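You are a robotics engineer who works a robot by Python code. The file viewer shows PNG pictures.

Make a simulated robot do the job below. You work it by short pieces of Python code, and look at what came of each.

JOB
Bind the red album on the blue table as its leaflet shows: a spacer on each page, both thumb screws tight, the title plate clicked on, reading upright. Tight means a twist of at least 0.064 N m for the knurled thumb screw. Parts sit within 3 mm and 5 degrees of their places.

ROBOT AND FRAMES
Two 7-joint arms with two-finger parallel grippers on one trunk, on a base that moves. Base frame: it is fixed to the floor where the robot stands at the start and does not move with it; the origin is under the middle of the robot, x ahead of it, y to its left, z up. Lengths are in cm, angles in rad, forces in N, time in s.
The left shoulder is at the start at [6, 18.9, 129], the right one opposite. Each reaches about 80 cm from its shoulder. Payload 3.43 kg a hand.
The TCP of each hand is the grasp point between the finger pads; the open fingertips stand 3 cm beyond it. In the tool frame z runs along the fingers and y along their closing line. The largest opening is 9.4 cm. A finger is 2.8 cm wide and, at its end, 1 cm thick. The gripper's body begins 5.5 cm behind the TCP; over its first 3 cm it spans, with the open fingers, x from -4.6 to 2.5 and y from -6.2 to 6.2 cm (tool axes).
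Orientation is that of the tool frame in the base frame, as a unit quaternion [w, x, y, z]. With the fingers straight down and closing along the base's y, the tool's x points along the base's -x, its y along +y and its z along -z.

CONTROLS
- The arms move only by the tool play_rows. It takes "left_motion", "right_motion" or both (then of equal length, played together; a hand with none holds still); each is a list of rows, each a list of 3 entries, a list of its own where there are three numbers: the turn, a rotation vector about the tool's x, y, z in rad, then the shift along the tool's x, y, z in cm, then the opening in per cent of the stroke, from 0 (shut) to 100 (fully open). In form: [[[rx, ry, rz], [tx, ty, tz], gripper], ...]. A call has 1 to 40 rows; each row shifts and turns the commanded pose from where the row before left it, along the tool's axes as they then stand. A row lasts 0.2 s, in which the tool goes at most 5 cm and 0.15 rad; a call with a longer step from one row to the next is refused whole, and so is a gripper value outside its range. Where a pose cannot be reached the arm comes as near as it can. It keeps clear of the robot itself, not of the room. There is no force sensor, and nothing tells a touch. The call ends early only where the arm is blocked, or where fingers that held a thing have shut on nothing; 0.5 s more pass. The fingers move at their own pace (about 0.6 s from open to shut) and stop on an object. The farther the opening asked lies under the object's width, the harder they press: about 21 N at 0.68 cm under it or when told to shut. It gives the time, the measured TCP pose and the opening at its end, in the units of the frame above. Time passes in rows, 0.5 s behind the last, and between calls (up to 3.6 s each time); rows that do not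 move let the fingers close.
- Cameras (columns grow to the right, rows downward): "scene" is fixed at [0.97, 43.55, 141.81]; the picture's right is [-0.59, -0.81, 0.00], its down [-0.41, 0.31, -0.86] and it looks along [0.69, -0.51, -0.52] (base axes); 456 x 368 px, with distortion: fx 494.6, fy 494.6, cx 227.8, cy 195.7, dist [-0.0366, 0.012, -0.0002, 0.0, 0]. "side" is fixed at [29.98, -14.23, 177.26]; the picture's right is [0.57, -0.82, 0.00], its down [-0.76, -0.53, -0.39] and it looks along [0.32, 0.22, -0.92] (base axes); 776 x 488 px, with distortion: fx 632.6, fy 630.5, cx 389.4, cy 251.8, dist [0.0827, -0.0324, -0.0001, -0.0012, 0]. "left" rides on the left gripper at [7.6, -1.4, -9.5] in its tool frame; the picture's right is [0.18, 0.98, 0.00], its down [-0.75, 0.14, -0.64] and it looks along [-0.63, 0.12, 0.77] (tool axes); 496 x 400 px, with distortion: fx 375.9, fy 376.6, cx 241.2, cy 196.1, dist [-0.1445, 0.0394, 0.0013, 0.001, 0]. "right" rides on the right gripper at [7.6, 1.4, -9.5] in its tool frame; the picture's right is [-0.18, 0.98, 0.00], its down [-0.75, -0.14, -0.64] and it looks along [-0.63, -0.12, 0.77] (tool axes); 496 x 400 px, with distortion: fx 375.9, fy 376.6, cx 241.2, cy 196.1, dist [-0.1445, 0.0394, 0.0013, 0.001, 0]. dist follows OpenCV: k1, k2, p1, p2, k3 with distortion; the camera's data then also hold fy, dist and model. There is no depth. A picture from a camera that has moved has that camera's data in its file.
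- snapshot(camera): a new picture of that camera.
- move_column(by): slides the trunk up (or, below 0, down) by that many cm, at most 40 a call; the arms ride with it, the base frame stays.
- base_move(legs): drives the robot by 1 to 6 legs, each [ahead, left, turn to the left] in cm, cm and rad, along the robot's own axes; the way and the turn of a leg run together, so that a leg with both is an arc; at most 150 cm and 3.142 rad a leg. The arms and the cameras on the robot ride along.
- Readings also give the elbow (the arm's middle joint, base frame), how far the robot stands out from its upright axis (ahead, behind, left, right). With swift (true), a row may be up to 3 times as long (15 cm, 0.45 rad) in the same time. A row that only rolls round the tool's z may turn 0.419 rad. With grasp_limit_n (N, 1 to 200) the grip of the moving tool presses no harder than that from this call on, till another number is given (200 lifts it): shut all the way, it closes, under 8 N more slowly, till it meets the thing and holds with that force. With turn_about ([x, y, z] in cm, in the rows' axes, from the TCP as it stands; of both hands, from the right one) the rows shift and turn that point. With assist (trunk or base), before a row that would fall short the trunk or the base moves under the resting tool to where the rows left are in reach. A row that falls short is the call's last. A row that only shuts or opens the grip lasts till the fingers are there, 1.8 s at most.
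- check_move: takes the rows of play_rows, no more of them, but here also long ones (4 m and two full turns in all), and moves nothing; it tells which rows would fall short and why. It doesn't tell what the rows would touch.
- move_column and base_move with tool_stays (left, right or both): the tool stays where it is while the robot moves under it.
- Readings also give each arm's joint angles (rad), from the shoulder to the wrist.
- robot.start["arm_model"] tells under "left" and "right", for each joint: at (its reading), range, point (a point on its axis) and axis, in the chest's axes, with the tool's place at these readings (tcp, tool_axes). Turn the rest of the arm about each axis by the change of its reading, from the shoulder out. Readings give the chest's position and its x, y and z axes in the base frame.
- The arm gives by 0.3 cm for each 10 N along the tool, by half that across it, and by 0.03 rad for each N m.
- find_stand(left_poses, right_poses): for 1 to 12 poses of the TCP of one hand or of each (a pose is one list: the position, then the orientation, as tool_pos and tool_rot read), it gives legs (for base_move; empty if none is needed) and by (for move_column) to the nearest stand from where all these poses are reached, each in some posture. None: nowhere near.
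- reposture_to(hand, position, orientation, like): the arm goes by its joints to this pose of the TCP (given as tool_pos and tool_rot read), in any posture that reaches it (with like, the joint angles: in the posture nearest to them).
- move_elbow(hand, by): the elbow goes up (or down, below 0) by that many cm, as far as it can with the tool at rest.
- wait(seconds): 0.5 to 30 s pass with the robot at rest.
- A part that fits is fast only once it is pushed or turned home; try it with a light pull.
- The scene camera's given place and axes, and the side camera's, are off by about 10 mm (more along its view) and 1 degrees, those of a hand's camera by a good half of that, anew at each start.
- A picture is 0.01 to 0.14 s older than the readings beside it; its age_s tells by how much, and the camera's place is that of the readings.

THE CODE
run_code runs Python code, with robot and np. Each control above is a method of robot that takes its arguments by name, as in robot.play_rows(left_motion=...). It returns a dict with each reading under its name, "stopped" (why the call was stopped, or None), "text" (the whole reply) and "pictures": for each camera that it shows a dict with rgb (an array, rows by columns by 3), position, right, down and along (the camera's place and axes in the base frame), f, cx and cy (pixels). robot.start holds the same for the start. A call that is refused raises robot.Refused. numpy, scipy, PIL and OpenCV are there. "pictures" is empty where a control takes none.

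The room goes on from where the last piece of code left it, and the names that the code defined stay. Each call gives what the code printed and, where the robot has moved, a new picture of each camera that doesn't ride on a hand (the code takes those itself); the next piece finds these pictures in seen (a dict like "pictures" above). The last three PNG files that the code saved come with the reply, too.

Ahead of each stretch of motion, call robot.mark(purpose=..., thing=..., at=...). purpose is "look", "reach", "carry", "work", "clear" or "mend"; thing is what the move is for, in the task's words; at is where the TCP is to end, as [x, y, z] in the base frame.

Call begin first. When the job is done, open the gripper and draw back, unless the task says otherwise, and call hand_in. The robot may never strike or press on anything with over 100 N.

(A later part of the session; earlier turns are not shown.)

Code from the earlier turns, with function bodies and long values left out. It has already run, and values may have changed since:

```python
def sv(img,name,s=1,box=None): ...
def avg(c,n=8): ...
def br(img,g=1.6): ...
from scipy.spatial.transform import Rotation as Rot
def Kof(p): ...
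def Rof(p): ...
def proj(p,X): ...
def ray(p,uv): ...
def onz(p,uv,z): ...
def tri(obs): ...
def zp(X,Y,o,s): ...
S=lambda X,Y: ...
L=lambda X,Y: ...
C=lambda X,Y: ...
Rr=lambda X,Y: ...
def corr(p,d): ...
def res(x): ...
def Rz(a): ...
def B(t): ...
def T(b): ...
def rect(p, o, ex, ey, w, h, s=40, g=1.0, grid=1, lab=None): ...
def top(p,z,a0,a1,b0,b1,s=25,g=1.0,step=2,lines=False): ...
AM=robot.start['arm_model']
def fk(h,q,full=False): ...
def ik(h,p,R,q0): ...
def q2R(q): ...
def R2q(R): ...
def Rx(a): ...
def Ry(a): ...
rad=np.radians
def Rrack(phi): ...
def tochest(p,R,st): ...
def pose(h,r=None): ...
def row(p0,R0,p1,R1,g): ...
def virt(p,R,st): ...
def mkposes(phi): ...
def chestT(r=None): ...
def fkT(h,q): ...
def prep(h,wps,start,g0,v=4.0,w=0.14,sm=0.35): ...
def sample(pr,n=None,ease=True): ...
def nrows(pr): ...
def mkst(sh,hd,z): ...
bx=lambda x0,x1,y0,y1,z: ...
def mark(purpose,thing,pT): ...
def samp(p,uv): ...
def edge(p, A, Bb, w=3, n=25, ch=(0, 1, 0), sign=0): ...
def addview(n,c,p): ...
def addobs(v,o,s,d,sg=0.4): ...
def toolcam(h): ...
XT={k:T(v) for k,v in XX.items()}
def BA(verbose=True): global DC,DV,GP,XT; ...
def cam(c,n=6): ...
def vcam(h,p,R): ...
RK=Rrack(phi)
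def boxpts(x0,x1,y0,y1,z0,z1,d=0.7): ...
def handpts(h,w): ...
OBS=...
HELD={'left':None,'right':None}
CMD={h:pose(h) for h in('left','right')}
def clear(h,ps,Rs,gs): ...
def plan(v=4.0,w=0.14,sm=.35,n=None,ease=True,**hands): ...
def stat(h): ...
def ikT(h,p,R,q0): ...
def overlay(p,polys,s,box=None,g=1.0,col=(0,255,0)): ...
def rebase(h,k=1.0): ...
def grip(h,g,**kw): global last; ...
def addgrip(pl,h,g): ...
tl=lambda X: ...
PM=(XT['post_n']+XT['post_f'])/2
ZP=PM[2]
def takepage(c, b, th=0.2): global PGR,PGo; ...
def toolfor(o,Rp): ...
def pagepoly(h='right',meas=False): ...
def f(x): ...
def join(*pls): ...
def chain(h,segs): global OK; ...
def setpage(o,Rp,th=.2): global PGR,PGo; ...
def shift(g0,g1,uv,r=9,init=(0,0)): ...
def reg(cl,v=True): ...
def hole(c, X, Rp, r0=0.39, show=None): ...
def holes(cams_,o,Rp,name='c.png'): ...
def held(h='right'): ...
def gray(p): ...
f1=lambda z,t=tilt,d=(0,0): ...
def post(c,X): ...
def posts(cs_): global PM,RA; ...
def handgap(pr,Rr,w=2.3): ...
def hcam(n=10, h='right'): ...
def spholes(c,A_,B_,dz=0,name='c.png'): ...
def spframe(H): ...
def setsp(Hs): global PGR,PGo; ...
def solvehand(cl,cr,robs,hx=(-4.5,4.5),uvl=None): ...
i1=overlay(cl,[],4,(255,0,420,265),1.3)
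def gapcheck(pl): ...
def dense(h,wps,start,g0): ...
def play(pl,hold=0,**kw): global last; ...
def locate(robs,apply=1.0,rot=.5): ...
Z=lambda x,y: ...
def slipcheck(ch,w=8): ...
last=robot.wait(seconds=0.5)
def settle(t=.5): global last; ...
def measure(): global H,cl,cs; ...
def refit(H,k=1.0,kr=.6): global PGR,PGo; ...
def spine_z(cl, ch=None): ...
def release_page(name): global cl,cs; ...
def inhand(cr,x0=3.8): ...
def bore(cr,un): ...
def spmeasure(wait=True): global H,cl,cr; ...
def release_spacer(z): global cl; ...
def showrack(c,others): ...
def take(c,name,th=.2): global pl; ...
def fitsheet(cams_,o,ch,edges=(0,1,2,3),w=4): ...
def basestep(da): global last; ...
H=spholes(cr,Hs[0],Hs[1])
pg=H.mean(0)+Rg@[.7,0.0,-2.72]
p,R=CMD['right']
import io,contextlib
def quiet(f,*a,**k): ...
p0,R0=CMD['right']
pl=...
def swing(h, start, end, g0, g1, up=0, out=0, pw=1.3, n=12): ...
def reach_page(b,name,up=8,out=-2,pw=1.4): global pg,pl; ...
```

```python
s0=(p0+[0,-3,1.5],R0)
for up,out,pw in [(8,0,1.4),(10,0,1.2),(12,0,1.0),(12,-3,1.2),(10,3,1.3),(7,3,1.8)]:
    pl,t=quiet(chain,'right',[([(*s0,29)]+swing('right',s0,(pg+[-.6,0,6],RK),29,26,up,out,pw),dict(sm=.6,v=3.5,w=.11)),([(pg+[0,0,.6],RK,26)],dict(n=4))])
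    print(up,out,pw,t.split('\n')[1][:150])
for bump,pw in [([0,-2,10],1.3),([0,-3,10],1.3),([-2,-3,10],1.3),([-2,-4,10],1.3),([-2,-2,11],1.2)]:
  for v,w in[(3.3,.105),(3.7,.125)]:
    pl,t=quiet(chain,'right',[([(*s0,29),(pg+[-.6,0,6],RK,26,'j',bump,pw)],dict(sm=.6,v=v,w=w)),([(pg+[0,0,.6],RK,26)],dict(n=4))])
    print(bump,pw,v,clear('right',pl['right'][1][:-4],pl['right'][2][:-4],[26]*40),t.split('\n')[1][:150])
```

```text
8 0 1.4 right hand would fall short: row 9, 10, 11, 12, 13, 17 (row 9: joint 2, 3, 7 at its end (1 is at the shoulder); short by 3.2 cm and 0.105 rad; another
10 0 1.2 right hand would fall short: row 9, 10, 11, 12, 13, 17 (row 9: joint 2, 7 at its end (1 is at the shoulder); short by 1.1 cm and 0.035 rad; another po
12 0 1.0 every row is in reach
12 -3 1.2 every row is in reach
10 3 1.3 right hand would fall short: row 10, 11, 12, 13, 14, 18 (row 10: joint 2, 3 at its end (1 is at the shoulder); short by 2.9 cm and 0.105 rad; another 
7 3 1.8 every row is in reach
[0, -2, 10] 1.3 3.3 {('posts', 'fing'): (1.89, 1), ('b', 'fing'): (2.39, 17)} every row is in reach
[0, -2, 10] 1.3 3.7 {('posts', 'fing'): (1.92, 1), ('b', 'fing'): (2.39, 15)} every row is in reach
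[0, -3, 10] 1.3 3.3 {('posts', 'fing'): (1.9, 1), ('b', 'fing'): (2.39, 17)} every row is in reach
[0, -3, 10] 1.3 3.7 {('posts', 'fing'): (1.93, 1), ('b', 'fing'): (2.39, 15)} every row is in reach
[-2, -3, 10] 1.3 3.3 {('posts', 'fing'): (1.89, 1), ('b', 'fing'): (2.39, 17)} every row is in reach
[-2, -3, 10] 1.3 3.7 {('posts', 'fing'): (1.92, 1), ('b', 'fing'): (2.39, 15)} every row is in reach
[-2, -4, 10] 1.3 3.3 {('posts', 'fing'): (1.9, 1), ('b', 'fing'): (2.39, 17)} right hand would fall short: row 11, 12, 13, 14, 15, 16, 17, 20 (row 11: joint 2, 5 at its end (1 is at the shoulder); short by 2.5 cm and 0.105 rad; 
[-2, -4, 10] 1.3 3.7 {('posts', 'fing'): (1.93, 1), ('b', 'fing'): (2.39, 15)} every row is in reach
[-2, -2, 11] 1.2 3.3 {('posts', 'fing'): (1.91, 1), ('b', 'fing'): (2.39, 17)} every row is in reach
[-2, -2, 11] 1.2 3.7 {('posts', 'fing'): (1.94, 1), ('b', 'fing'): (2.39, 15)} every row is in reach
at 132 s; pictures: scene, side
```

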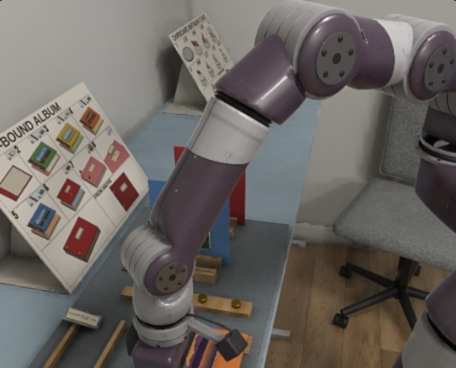

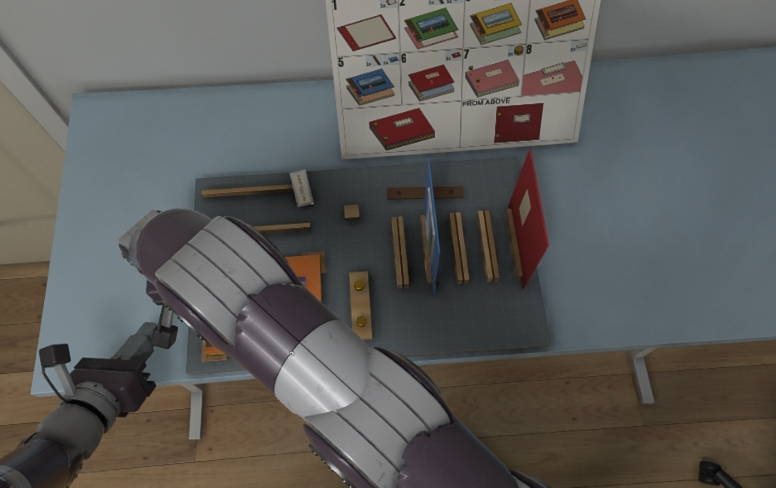

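```python
def reach_page(b,name,bump,pw):
    global pg,pl
    pg=np.array([45.58,b,97.25]); p0,R0=CMD['right']
    pl=chain('right',[([(p0+[0,-3,1.5],R0,29),(pg+[-.6,0,6],RK,26,'j',bump,pw)],dict(sm=.6,v=3.7,w=.125)),([(pg+[0,0,.6],RK,26)],dict(n=4))]); gapcheck(pl); assert OK
    c_=clear('right',pl['right'][1][:-4],pl['right'][2][:-4],[26]*40); print(c_); assert min([9]+[v[0] for k,v in c_.items() if v[1]>1])>1.3
    mark('reach',name,pg); play(pl); settle()
reach_page(-39.72,'blue page',[-1,-2.5,10.5],1.25)
cr=hcam(); p,R=CMD['right']; showrack('b','r')
```

```text
right 19 rows; near: {('posts', 'fing'): (1.94, 1), ('b', 'fing'): (0.55, 17)}
every row is in reach
gap to left hand 2.9148118948362254
{('posts', 'fing'): (1.93, 1), ('b', 'fing'): (2.39, 15)}
right at [ 45.529 -39.72   97.77 ] err [-0.051 -0.    -0.08 ] roterr [-0.003 -0.002 -0.006] grip 2.4 q [0.66, 0.686, 0.929, 2.073, 0.058, -1.857, 0.028] chest z 119.97
at 137 s; pictures: scene, side, a.png
```

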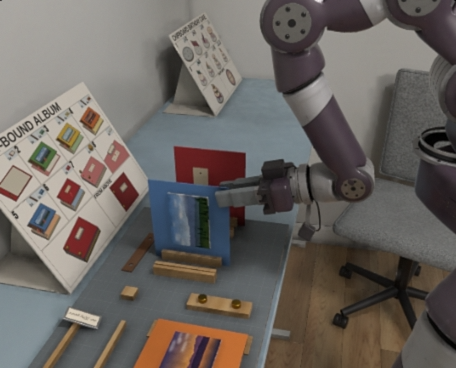

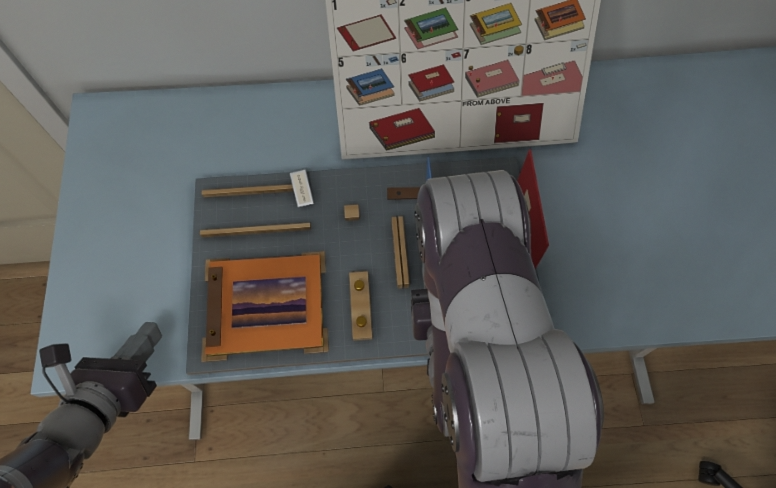

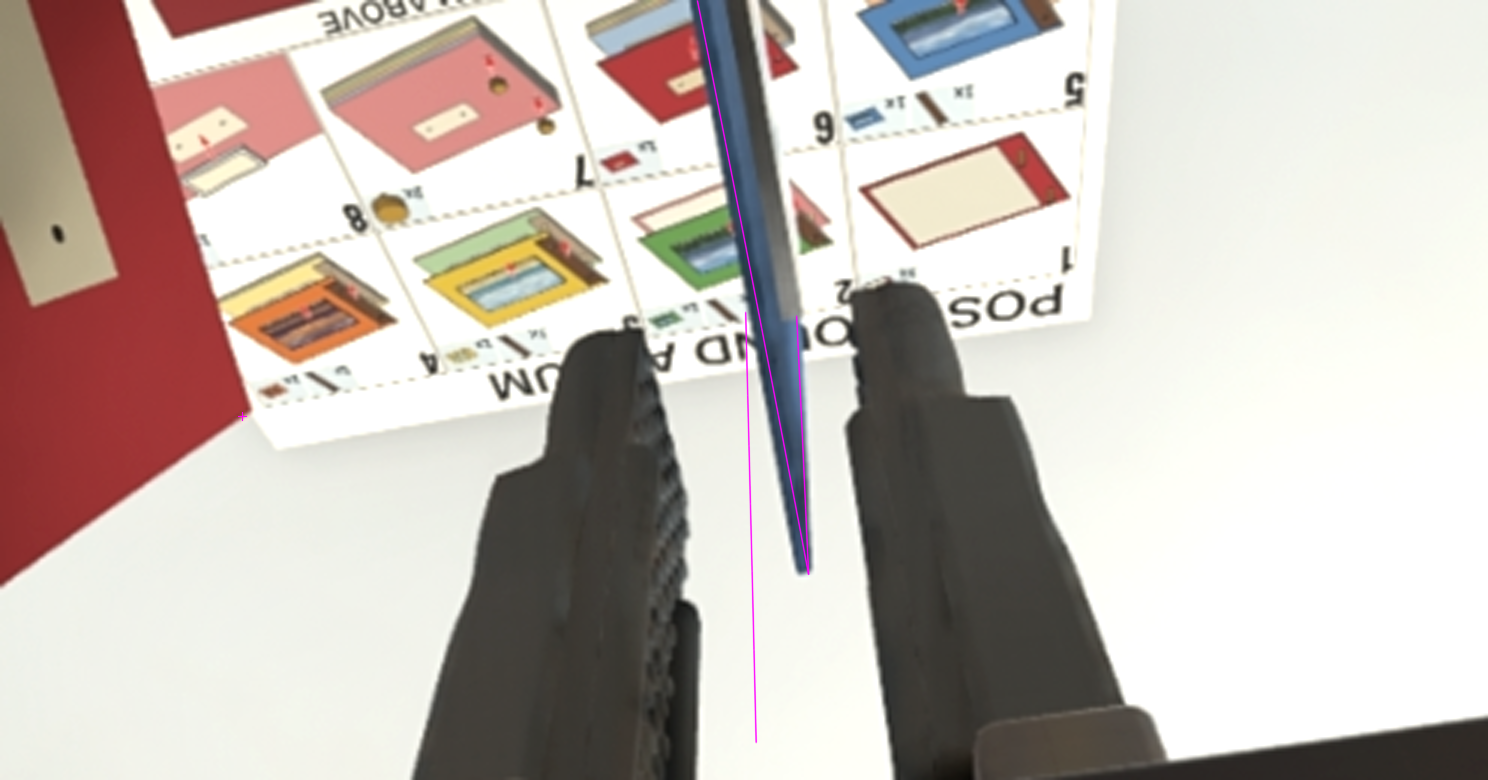

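```python
pg[1]=-39.76; take('b','blue page'); assert slipcheck((-1,0,1),4)
pl=chain('right',[([(pg+[0,0,2.8],RK,0)],dict(n=5,ease=False))]); assert OK; play(pl)
assert slipcheck((-1,0,1),4)
cl=reg(cam('left',10),False); cs=cam('side'); posts([cl,cs])
OBS['album']=(39.6,55,-21.9,-4,80,82.92)
ph,Rh=f1(ZP+1.1,d=(.1,.1))
pl=chain('right',[([(pg+[.5,0,5],RK,0),([45.5,-32,98.5],Rx(rad(40))@RK,0),(ph+[0,0,3],Rh,0),(ph,Rh,0)],dict(sm=.5,v=3.5))]); assert OK
c_=clear('right',*pl['right'][1:],[0]*40); assert all(v[0]>.8 for k,v in c_.items())
play(pl); e=measure()
refit(H,.85)
pl=chain('right',[([(*f1(ZP+.36),0)],dict(n=3))]); assert OK; play(pl)
e=measure(); print(e)
```

```text
right 1 rows; near: {('b', 'fing'): (0.23, 1)}
every row is in reach
right at [ 45.411 -39.753  97.52 ] err [-0.169  0.007  0.27 ] roterr [-0.001  0.    -0.005] grip 0.1 q [0.663, 0.7, 0.934, 2.059, 0.054, -1.861, 0.028] chest z 119.98
right 4 rows; near: {('table', 'held'): (0.17, 1), ('racks', 'held'): (-1.68, 3)}
every row is in reach
right at [ 45.366 -39.871  98.23 ] err [-0.214 -0.111 -0.02 ] roterr [-0.001  0.005 -0.006] grip 0.1 q [0.67, 0.663, 0.922, 2.096, 0.045, -1.843, 0.024] chest z 119.96
top edge off px 0.29999999999998117 0.29999999999998117
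right 5 rows; near: {('table', 'held'): (1.23, 1), ('racks', 'held'): (-1.12, 1)}
every row is in reach
right at [ 45.331 -39.662 100.04 ] err [-0.249  0.098 -0.01 ] roterr [-0.003  0.004 -0.008] grip 0.1 q [0.661, 0.595, 0.902, 2.159, 0.056, -1.82, 0.026] chest z 119.97
top edge off px 0.3999999999999808 0.19999999999998153
post_n [42.825 -5.303 83.72 ] [array([42.815, -5.263, 83.72 ]), array([42.825, -5.263, 83.72 ])]
post_f [51.82  -5.29  83.722] [array([51.82 , -5.25 , 83.722]), array([51.8  , -5.27 , 83.722])]
right 13 rows; near: {('racks', 'held'): (1.26, 1), ('holder', 'held'): (2.23, 4), ('posts', 'held'): (0.86, 13), ('album', 'fing'): (1.73, 13), ('table', 'body'): (2.16, 13), ('album', 'held'): (1.6, 13)}
every row is in reach
right at [ 38.639 -19.956  86.03 ] err [-0.168  0.162  0.001] roterr [-0.006 -0.001 -0.002] grip 0.1 q [-0.374, 1.126, 1.237, 1.134, 0.85, -1.791, 1.745] chest z 119.92
hole [42.981 -4.984 84.594] vs post [0.163 0.279 0.874] [array([0. , 0.2]), array([-0. , -0.1])] [np.float64(0.328), np.float64(0.336)]
hole [51.985 -4.986 84.554] vs post [0.171 0.271 0.832] [array([-0., -0.]), array([0., 0.])] [np.float64(0.321), np.float64(0.339)]
dist 9.003724139835034
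right 3 rows; near: {('album', 'fing'): (1.27, 3), ('table', 'body'): (2.17, 1), ('posts', 'held'): (0.31, 3), ('album', 'held'): (1.05, 3)}
every row is in reach
right at [ 38.597 -20.323  85.6  ] err [-0.058  0.049  0.124] roterr [-0.004  0.003  0.   ] grip 0.1 q [-0.37, 1.145, 1.236, 1.122, 0.848, -1.792, 1.749] chest z 119.92
hole [42.877 -5.217 84.109] vs post [0.059 0.046 0.389] [array([0. , 0.1]), array([-0., -0.])] [np.float64(0.339), np.float64(0.357)]
hole [51.885 -5.224 84.091] vs post [0.072 0.033 0.37 ] [array([-0., -0.]), array([0., 0.])] [np.float64(0.329), np.float64(0.359)]
dist 9.008543418331364
0.07907880297465276
at 145 s; pictures: scene, side, b.png, c.png
```

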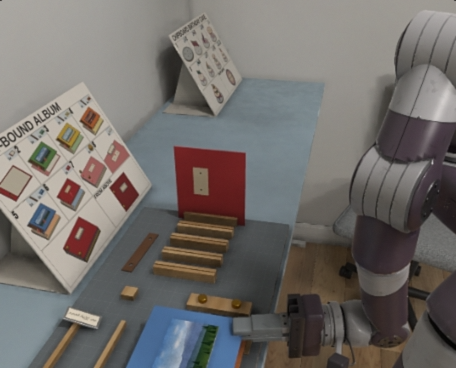

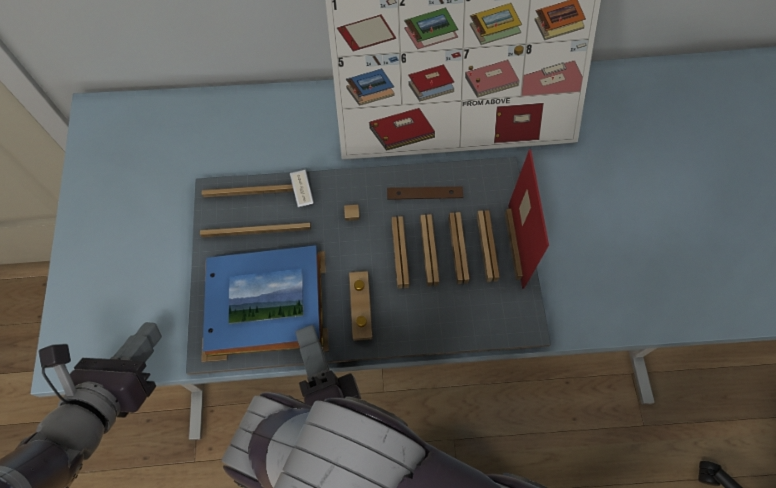

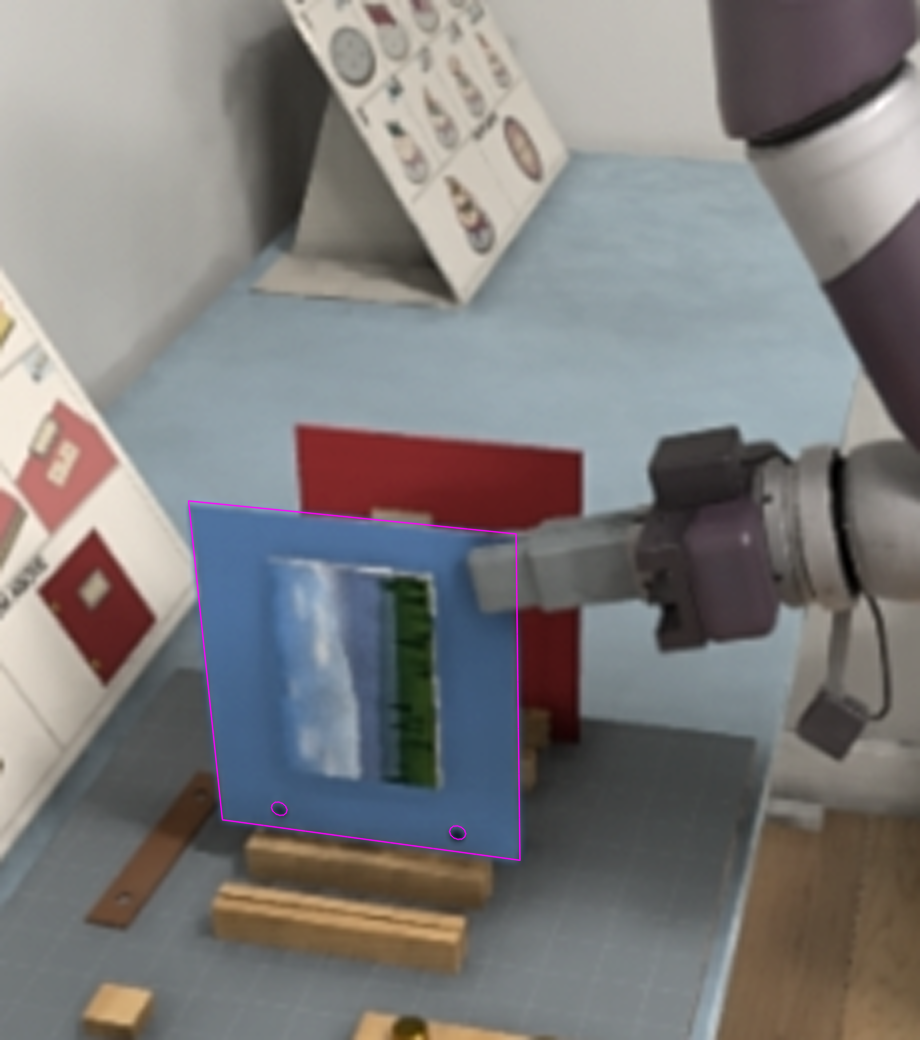

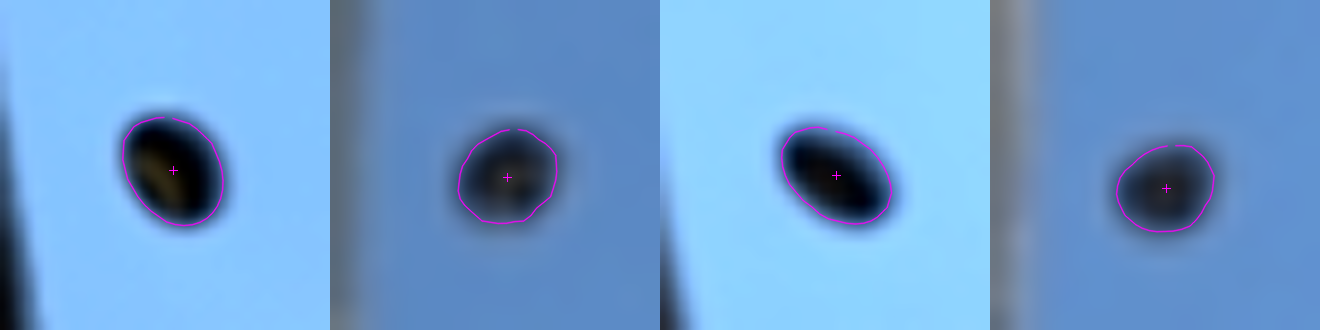

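```python
refit(H+[.02,0,0],1,0)
pl=chain('right',[([(*f1(ZP+.28),0)],dict(n=1)),([(*f1(ZP-.15),0)],dict(n=3,ease=False))]); assert OK; play(pl)
cl=reg(cam('left',10),False); print(spine_z(cl)); sv(overlay(cl,pagepoly(),4,(260,0,420,265),1.1,(255,0,255)),'a.png')
cs=cam('side'); o,Rp=held(); H=holes([cl,cs],o+[0,0,.2],Rp)
```

```text
right 4 rows; near: {('album', 'fing'): (0.8, 4), ('table', 'body'): (2.33, 1), ('posts', 'held'): (-0.21, 4), ('album', 'held'): (0.52, 4), ('table', 'fing'): (2.23, 4), ('table', 'held'): (2.39, 4)}
every row is in reach
right at [ 38.454 -20.245  85.15 ] err [-0.116  0.167  0.204] roterr [-0.005  0.002 -0.001] grip 0.1 q [-0.374, 1.169, 1.229, 1.101, 0.85, -1.791, 1.747] chest z 119.92
-0.3000000000000451
hole [42.814 -5.208 83.633] vs post [-0.004  0.056 -0.086] [array([0. , 0.1]), array([-0., -0.])] [np.float64(0.353), np.float64(0.344)]
hole [51.821 -5.218 83.621] vs post [ 0.007  0.039 -0.101] [array([0., 0.]), array([-0., -0.])] [np.float64(0.355), np.float64(0.345)]
dist 9.00630658010292
at 146 s; pictures: scene, side, a.png, c.png
```

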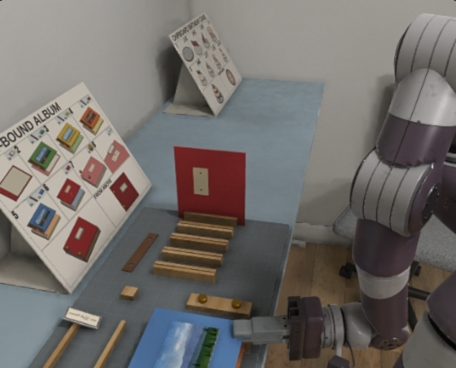

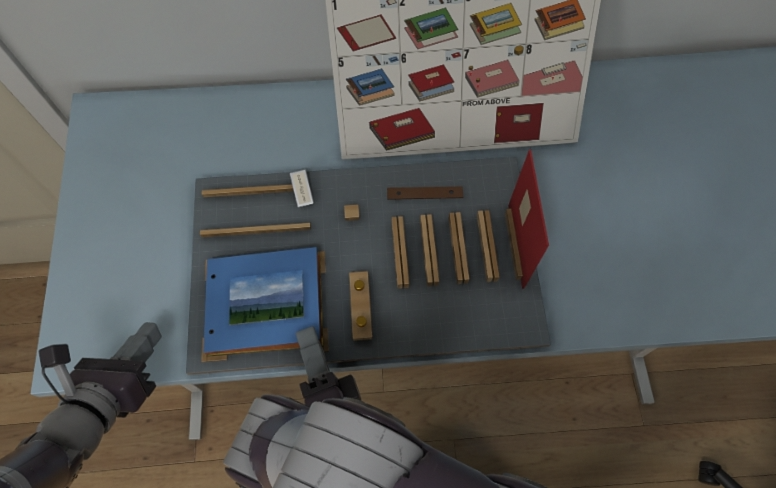

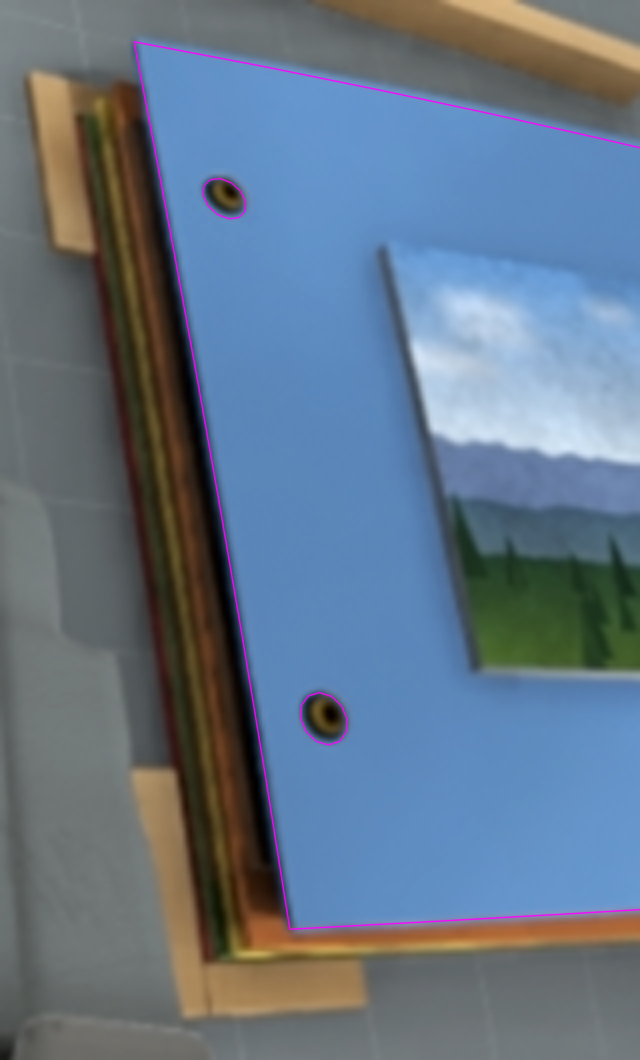

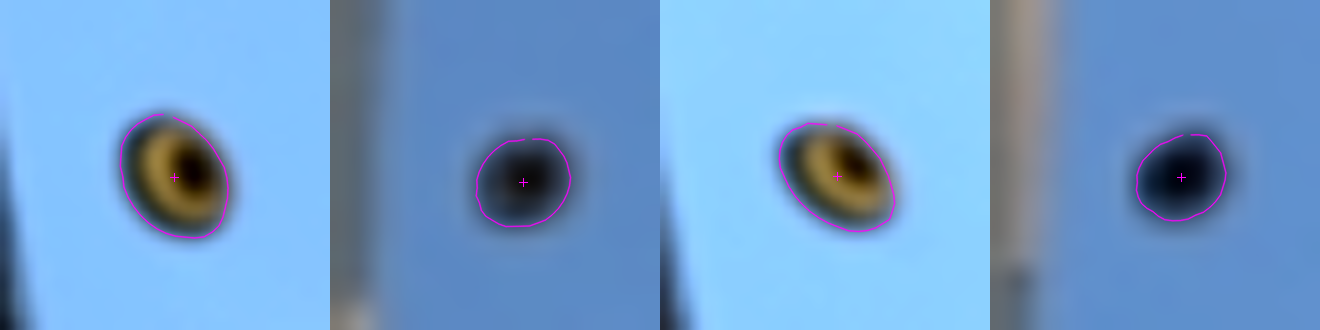

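```python
p1,R1=f1(83.14)
pl=chain('right',[([(p1,R1,0)],dict(n=2,ease=False))]); assert OK; play(pl)
cl=reg(cam('left',6),False); e=spine_z(cl); print(e); i0=overlay(cl,pagepoly(),3,(255,0,420,265),1.1,(255,0,255)); assert e<4
def release_page(name,g=8,rise=.25):
    global cl,cs,i1
    p1,R1=CMD['right']; HELD['right']=None
    p2=p1+[0,0,rise]; p3=p2+[-.5,-4.2,0]
    pl=chain('right',[([(p2,R1,g)],dict(n=1))]); assert OK; mark('clear',name,p3); play(pl)
    i1=overlay(cam('left'),[],3,(255,0,420,265),1.1)
    pl=chain('right',[([(p3,R1,g)],dict(n=5))]); assert OK; play(pl)
    cl=reg(cam('left',10),False); cs=cam('side'); posts([cl,cs])
    sv(np.hstack([i0,i1,overlay(cl,[XT['post_n'],XT['post_f']],3,(255,0,496,265),1.1,(255,0,255))]),'a.png')
release_page('blue page')
fitsheet([(cl,(1,2)),(cs,(0,1,2))],[PM[0],PM[1],83.1],(-1,0,1))
show=[]; u=hole(cs,[65.2,-44.6,81.42],np.eye(3),.35,show)[0]; XT['sp4_b']=T(onz(cs,u,81.42)); u=hole(cs,XT['sp4_a'],np.eye(3),.35,show)[0]; XT['sp4_a']=T(onz(cs,u,81.42)); print(XT['sp4_a'],XT['sp4_b'])
cc_cov=cam('scene',10); sv(rect(cc_cov,[62.5,-53.98,99.5],[-1,0,0],[0,0,-1],17,19,50,1.6),'b.png')
```

```text
right 2 rows; near: {('table', 'fing'): (1.8, 2), ('album', 'fing'): (0.37, 2), ('table', 'body'): (2.38, 2), ('table', 'held'): (1.96, 2), ('posts', 'held'): (-0.33, 2), ('album', 'held'): (0.09, 2)}
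every row is in reach
right at [ 38.584 -20.338  84.68 ] err [0.014 0.073 0.165] roterr [-0.005  0.002 -0.001] grip 0.1 q [-0.368, 1.189, 1.223, 1.086, 0.845, -1.791, 1.744] chest z 119.92
0.49999999999995204
right 1 rows; near: {('table', 'fing'): (1.6, 1), ('album', 'fing'): (0.17, 1), ('table', 'body'): (2.38, 1)}
every row is in reach
right at [ 38.583 -20.324  84.88 ] err [0.013 0.087 0.115] roterr [-0.     0.005 -0.001] grip 0.8 q [-0.367, 1.176, 1.229, 1.094, 0.843, -1.791, 1.754] chest z 119.92
right 5 rows; near: {('table', 'fing'): (1.73, 5), ('album', 'fing'): (0.3, 4), ('table', 'body'): (2.41, 1), ('holder', 'fing'): (0.87, 5)}
every row is in reach
right at [ 37.952 -24.679  84.9  ] err [-0.118 -0.068  0.135] roterr [ 0.     0.007 -0.003] grip 0.79 q [-0.248, 1.187, 1.3, 1.122, 0.745, -1.901, 1.799] chest z 119.92
post_n [42.818 -5.263 83.72 ] [array([42.828, -5.283, 83.72 ]), array([42.838, -5.273, 83.72 ])]
post_f [51.813 -5.257 83.722] [array([51.833, -5.277, 83.722]), array([51.823, -5.267, 83.722])]
sheet [47.297 -5.358 83.082 -0.003] vs posts [-0.034 -0.081 -0.638] [-0.01, -0.0, 0.0, 0.02, -0.0]
[ 65.541 -35.722  81.42 ] [ 65.044 -44.732  81.42 ]
at 149 s; pictures: scene, side, a.png, b.png
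```

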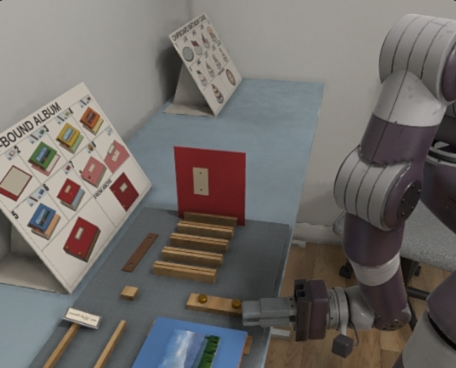

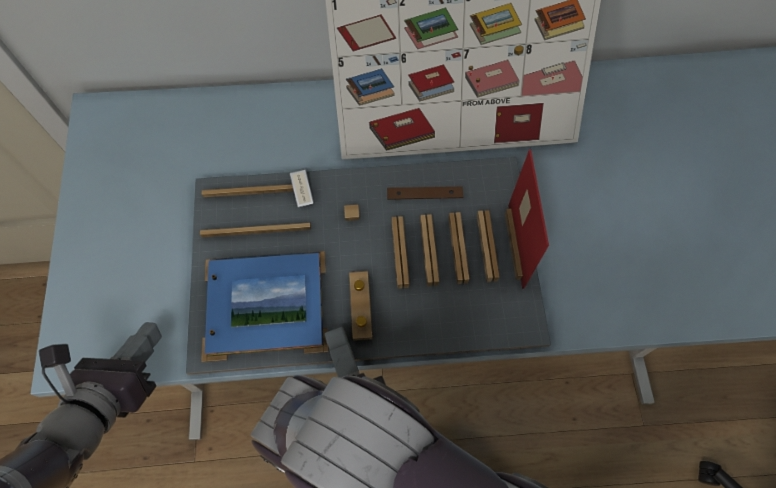

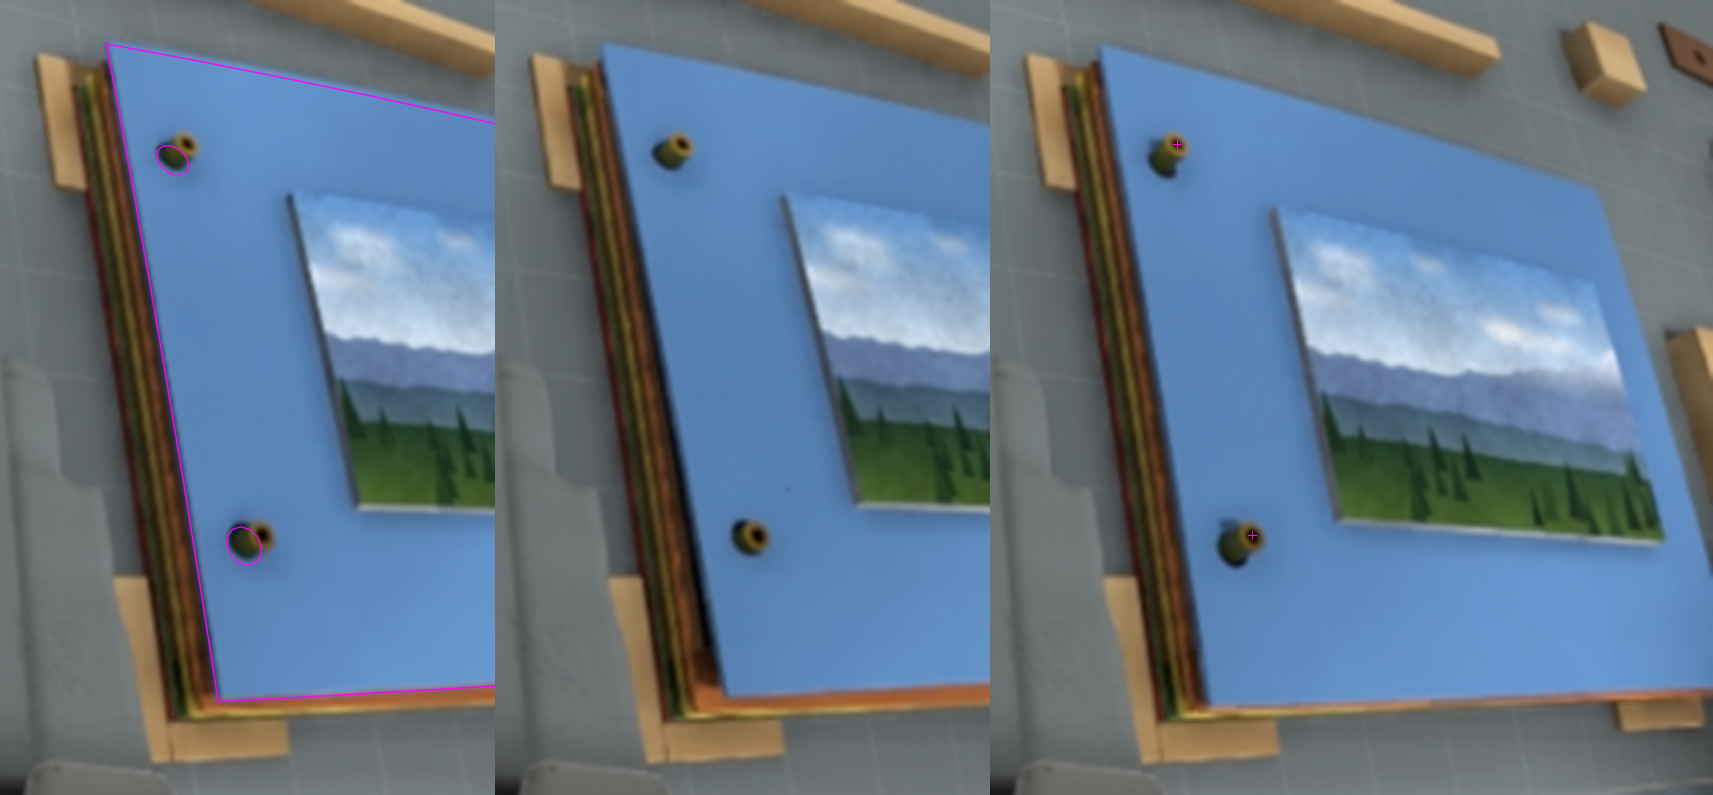

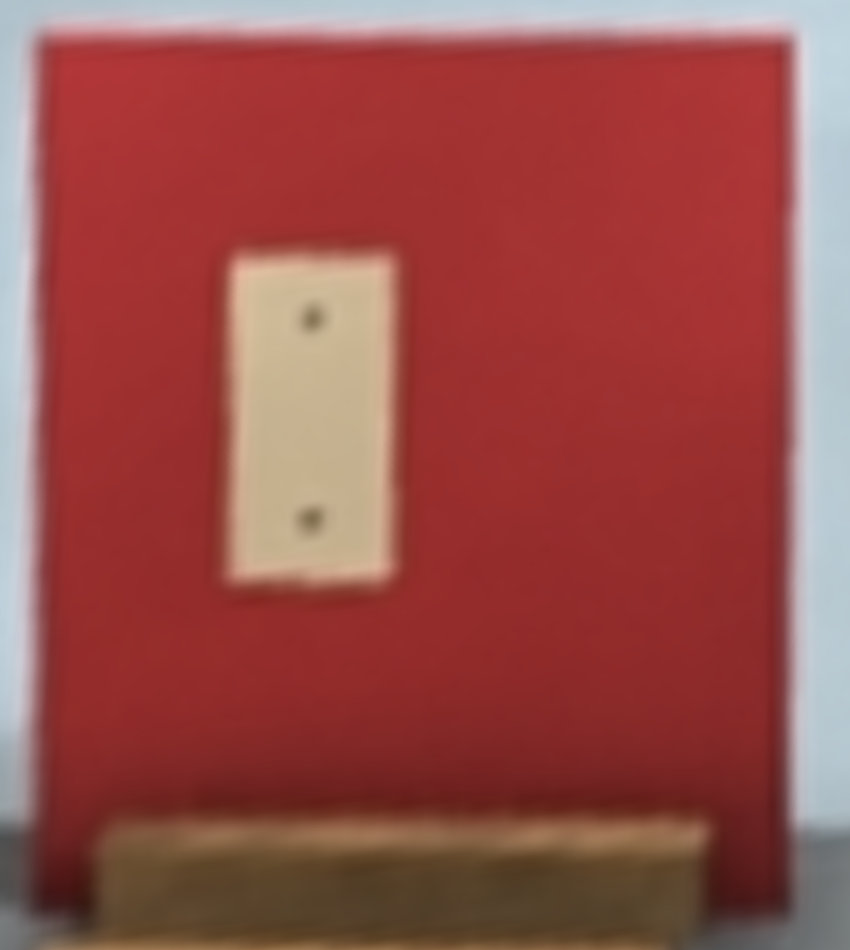

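```python
OBS['album']=(39.6,55,-21.9,-4,80,83.4)
p,R=CMD['right']; CMD['right']=(p+[-.05,.05,.08],R)
Hs=np.array([XT['sp4_a'],XT['sp4_b']]); Rg=spframe(Hs); pg=Hs.mean(0)+Rg@[.7,0,-2.7]; hv=pg+[0,0,2.5]
p0,R0=CMD['right']
pl=chain('right',[([(p0+[1,0,5.5],R0,15),(hv+[-.3,1,2.2],Rg,40,'j',[0,0,11]),(hv,Rg,40)],dict(sm=.6,w=.13))]); assert OK
c_=clear('right',*pl['right'][1:],[40]*40); assert min([9]+[v[0] for k,v in c_.items() if v[1]>1])>1.2
mark('reach','spacer',pg); play(pl); settle()
cr=hcam(); sv(overlay(cr,[Hs[0],Hs[1]],2,None,1.2,(255,0,255)),'a.png')
H=spholes(cr,Hs[0],Hs[1])
```

```text
right 16 rows; near: {('holder', 'fing'): (1.62, 1), ('album', 'fing'): (0.99, 1), ('racks', 'fing'): (2.09, 16)}
every row is in reach
right at [ 65.268 -39.775  86.54 ] err [-0.063 -0.247 -0.08 ] roterr [-0.002  0.004 -0.003] grip 3.6 q [0.7, 1.464, -0.194, 1.044, -0.002, 0.831, 1.642] chest z 120.05
[[ 65.52  -35.497  81.361]
 [ 64.965 -44.48   81.361]] [(array([234.05 ,  13.625]), np.float64(0.3783320089175662)), (array([266.867, 193.858]), np.float64(0.3649367581660023))]
at 154 s; pictures: scene, side, a.png, c.png
```

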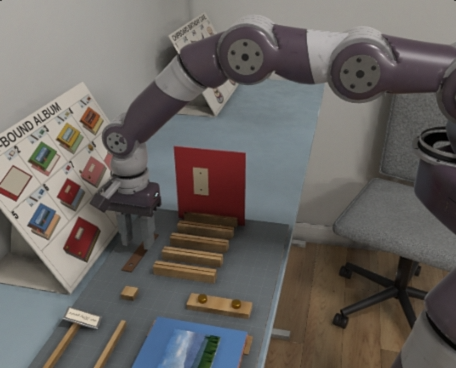

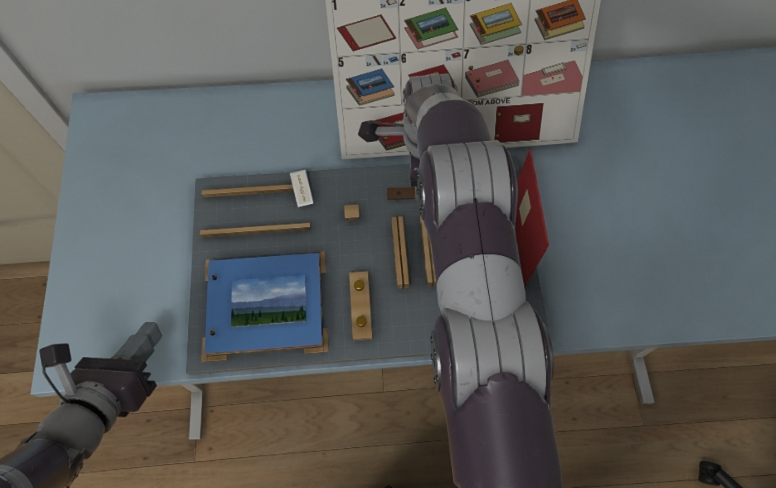

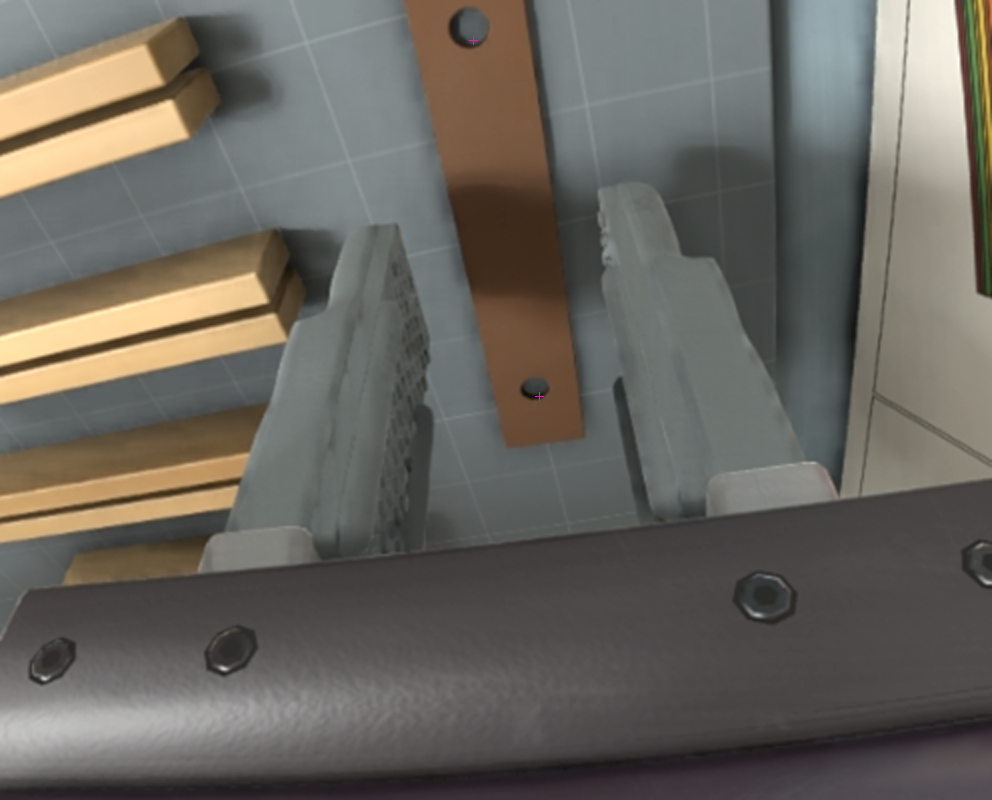

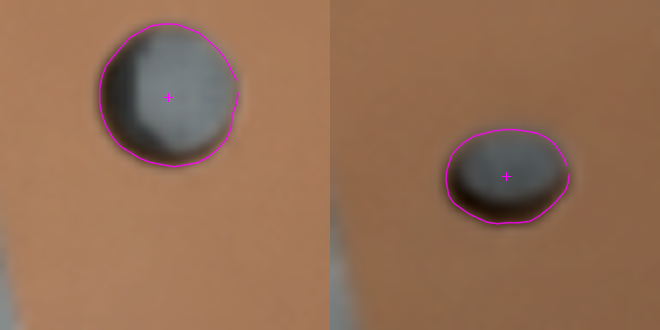

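```python
import inspect
stat('right'); stat('left')
cr=hcam(); sv(cr['rgb'],'a.png'); sv(cam('scene',4)['rgb'],'b.png'); sv(cam('side',4)['rgb'],'c.png')
```

```text
right at [ 65.281 -39.76   86.53 ] err [-0.05  -0.231 -0.09 ] roterr [-0.002  0.004 -0.003] grip 3.6 q [0.7, 1.463, -0.194, 1.044, -0.003, 0.827, 1.642] chest z 120.05
left at [40.588  3.234 88.22 ] err [ 0.031 -0.025  0.   ] roterr [-0.     0.001  0.001] grip 0.0 q [-0.202, 1.131, 0.478, 1.171, 2.072, 0.838, 0.641] chest z 120.05
<lambda> (z, t=np.float64(0.08726646259971647), d=(0, 0))
at 154 s; pictures: a.png, b.png, c.png
```

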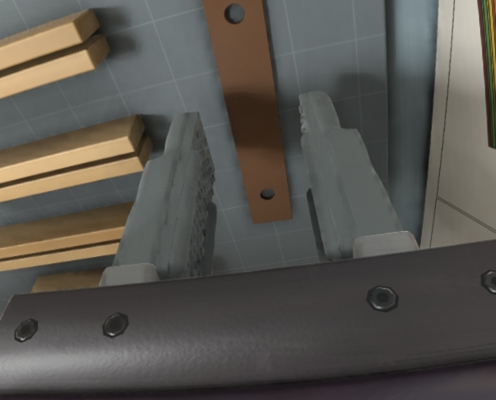

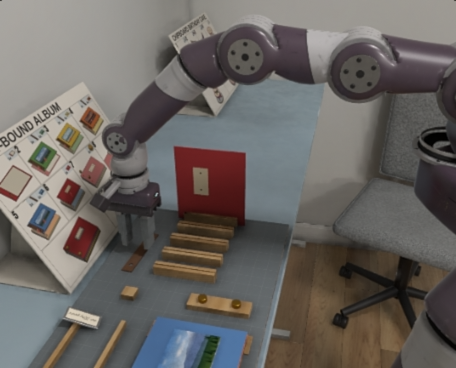

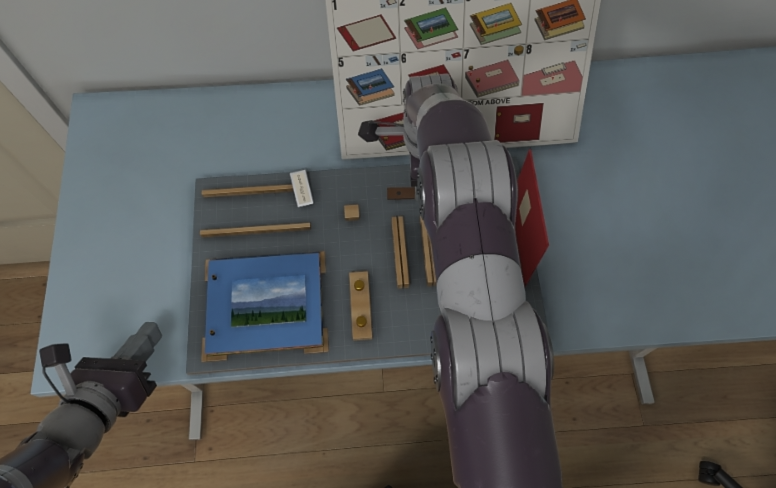

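```python
Rg=spframe(H); pg=H.mean(0)+Rg@[.7,0,-2.72]; print(pg)
pl=chain('right',[([(pg,Rg,36)],dict(n=3))]); assert OK; mark('reach','spacer',pg); play(addgrip(pl,'right',0)); stat('right')
cr=hcam(); Hs=inhand(cr); print(Hs); setsp(Hs); sv(cr['rgb'],'a.png')
```

```text
[ 65.286 -39.29   84.081]
right 3 rows; near: {('table', 'fing'): (0.03, 3), ('racks', 'fing'): (1.84, 3)}
every row is in reach
right at [ 65.332 -39.492  84.21 ] err [ 0.047 -0.201  0.129] roterr [-0.    -0.    -0.005] grip 2.09 q [0.696, 1.527, -0.185, 0.984, 0.0, 0.812, 1.651] chest z 119.95
right at [ 65.332 -39.492  84.21 ] err [ 0.047 -0.201  0.129] roterr [-0.    -0.    -0.005] grip 2.09 q [0.696, 1.527, -0.185, 0.984, 0.0, 0.812, 1.651] chest z 119.95
in hand [[ 3.807 -0.038  2.817]
 [-5.193 -0.003  2.817]]
[[ 65.482 -35.488  81.265]
 [ 64.963 -44.473  81.265]]
at 155 s; pictures: scene, side, c.png, a.png
```

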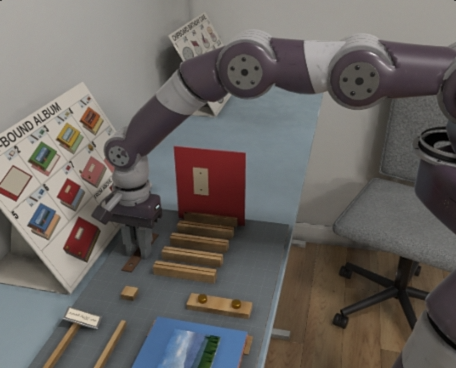

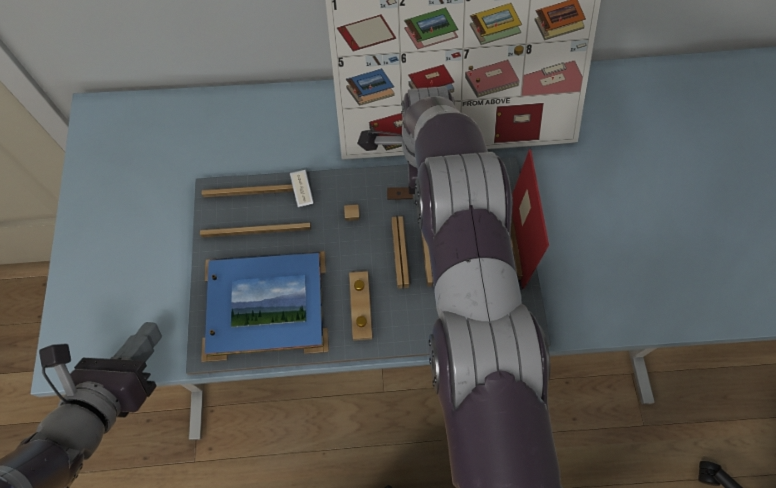

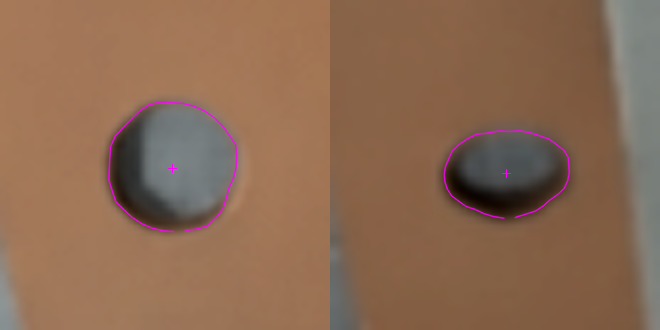

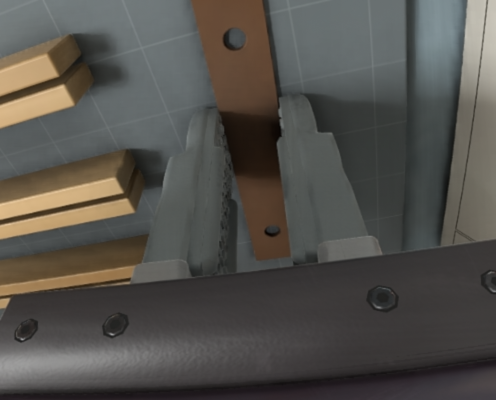

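```python
ph,Rh=f1(ZP+.8,0,(.05,-.05)); print(ph,Rh)
p0,R0=CMD['right']
pl=chain('right',[([(p0+[-.3,0,4.5],R0,0),(ph+[0,-.5,2.2],Rh,0)],dict(v=3.2,w=.12,sm=.5)),([(ph,Rh,0)],dict(n=3))]); gapcheck(pl)
print(pl['right'][1])
```

```text
[46.688 -5.304 87.337] [[-1.     0.003  0.   ]
 [ 0.003  1.     0.   ]
 [ 0.     0.    -1.   ]]
right 20 rows; near: {('table', 'fing'): (0.78, 1), ('table', 'held'): (0.71, 1), ('racks', 'fing'): (2.31, 4), ('racks', 'held'): (2.32, 5), ('album', 'held'): (0.87, 20), ('posts', 'fing'): (0.87, 20), ('posts', 'held'): (0.52, 20), ('album', 'fing'): (0.94, 20)}
every row is in reach
gap to left hand 2.3436244201858605
[[ 65.286 -39.29   84.081]
 [ 65.178 -39.275  85.58 ]
 [ 64.555 -38.46   88.266]
 [ 63.267 -36.145  88.668]
 [ 62.002 -33.829  88.737]
 [ 60.736 -31.513  88.803]
 [ 59.47  -29.197  88.869]
 [ 58.205 -26.881  88.936]
 [ 56.939 -24.565  89.002]
 [ 55.674 -22.249  89.068]
 [ 54.408 -19.932  89.134]
 [ 53.143 -17.616  89.2  ]
 [ 51.877 -15.3    89.266]
 [ 50.611 -12.984  89.332]
 [ 49.346 -10.668  89.399]
 [ 48.08   -8.352  89.465]
 [ 47.131  -6.615  89.514]
 [ 46.688  -5.804  89.537]
 [ 46.688  -5.669  88.943]
 [ 46.688  -5.399  87.754]
 [ 46.688  -5.304  87.337]]
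at 155 s; pictures: scene, side
```

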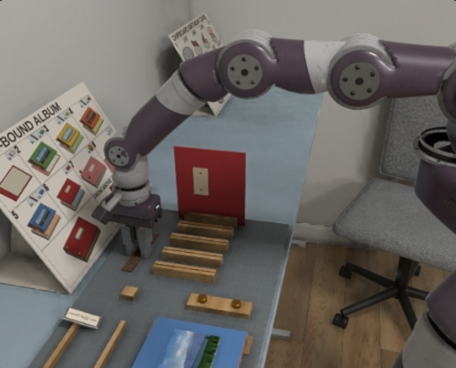

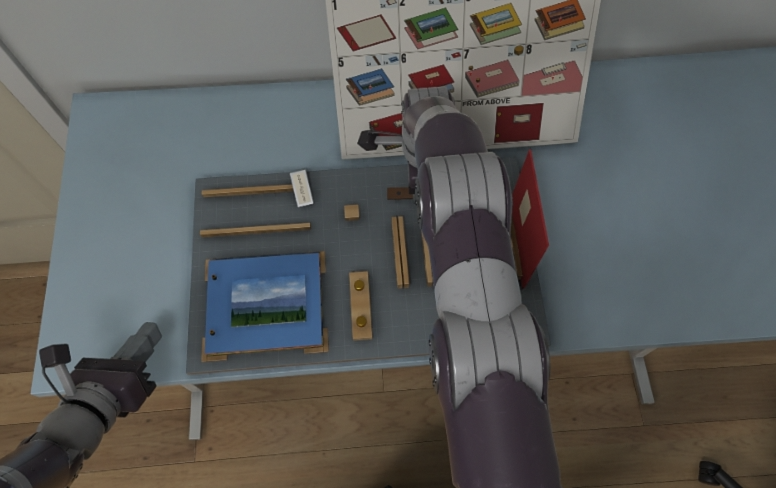

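```python
mark('carry','spacer',ph); play(pl); print(spmeasure()); stat('right'); inhand(cr)
```

```text
right at [46.645 -5.343 87.36 ] err [-0.043 -0.039  0.023] roterr [-0.003 -0.001 -0.004] grip 2.12 q [-0.065, 1.234, -0.037, 1.312, -0.005, 0.63, 0.785] chest z 119.92
bore area px 28.0625
[ 1.7   -8.324]
[-0.033  0.004  0.109 -0.001 -0.    -0.002] [-0.2  0.2  0.7  0.   0.1 -0.1  0.1  1.3 -0.1  0.2 -0.2 -0.8]
[[ 0.017 -0.042  0.91 ]
 [ 0.018 -0.059  0.909]]
0.06140422477937335
right at [46.655 -5.363 87.39 ] err [-0.033 -0.059  0.053] roterr [-0.003 -0.001 -0.004] grip 2.12 q [-0.065, 1.232, -0.037, 1.314, -0.005, 0.63, 0.785] chest z 119.92
in hand [[ 3.818 -0.01   2.793]
 [-5.182  0.011  2.793]]
at 160 s; pictures: scene, side, a.png, c.png
```

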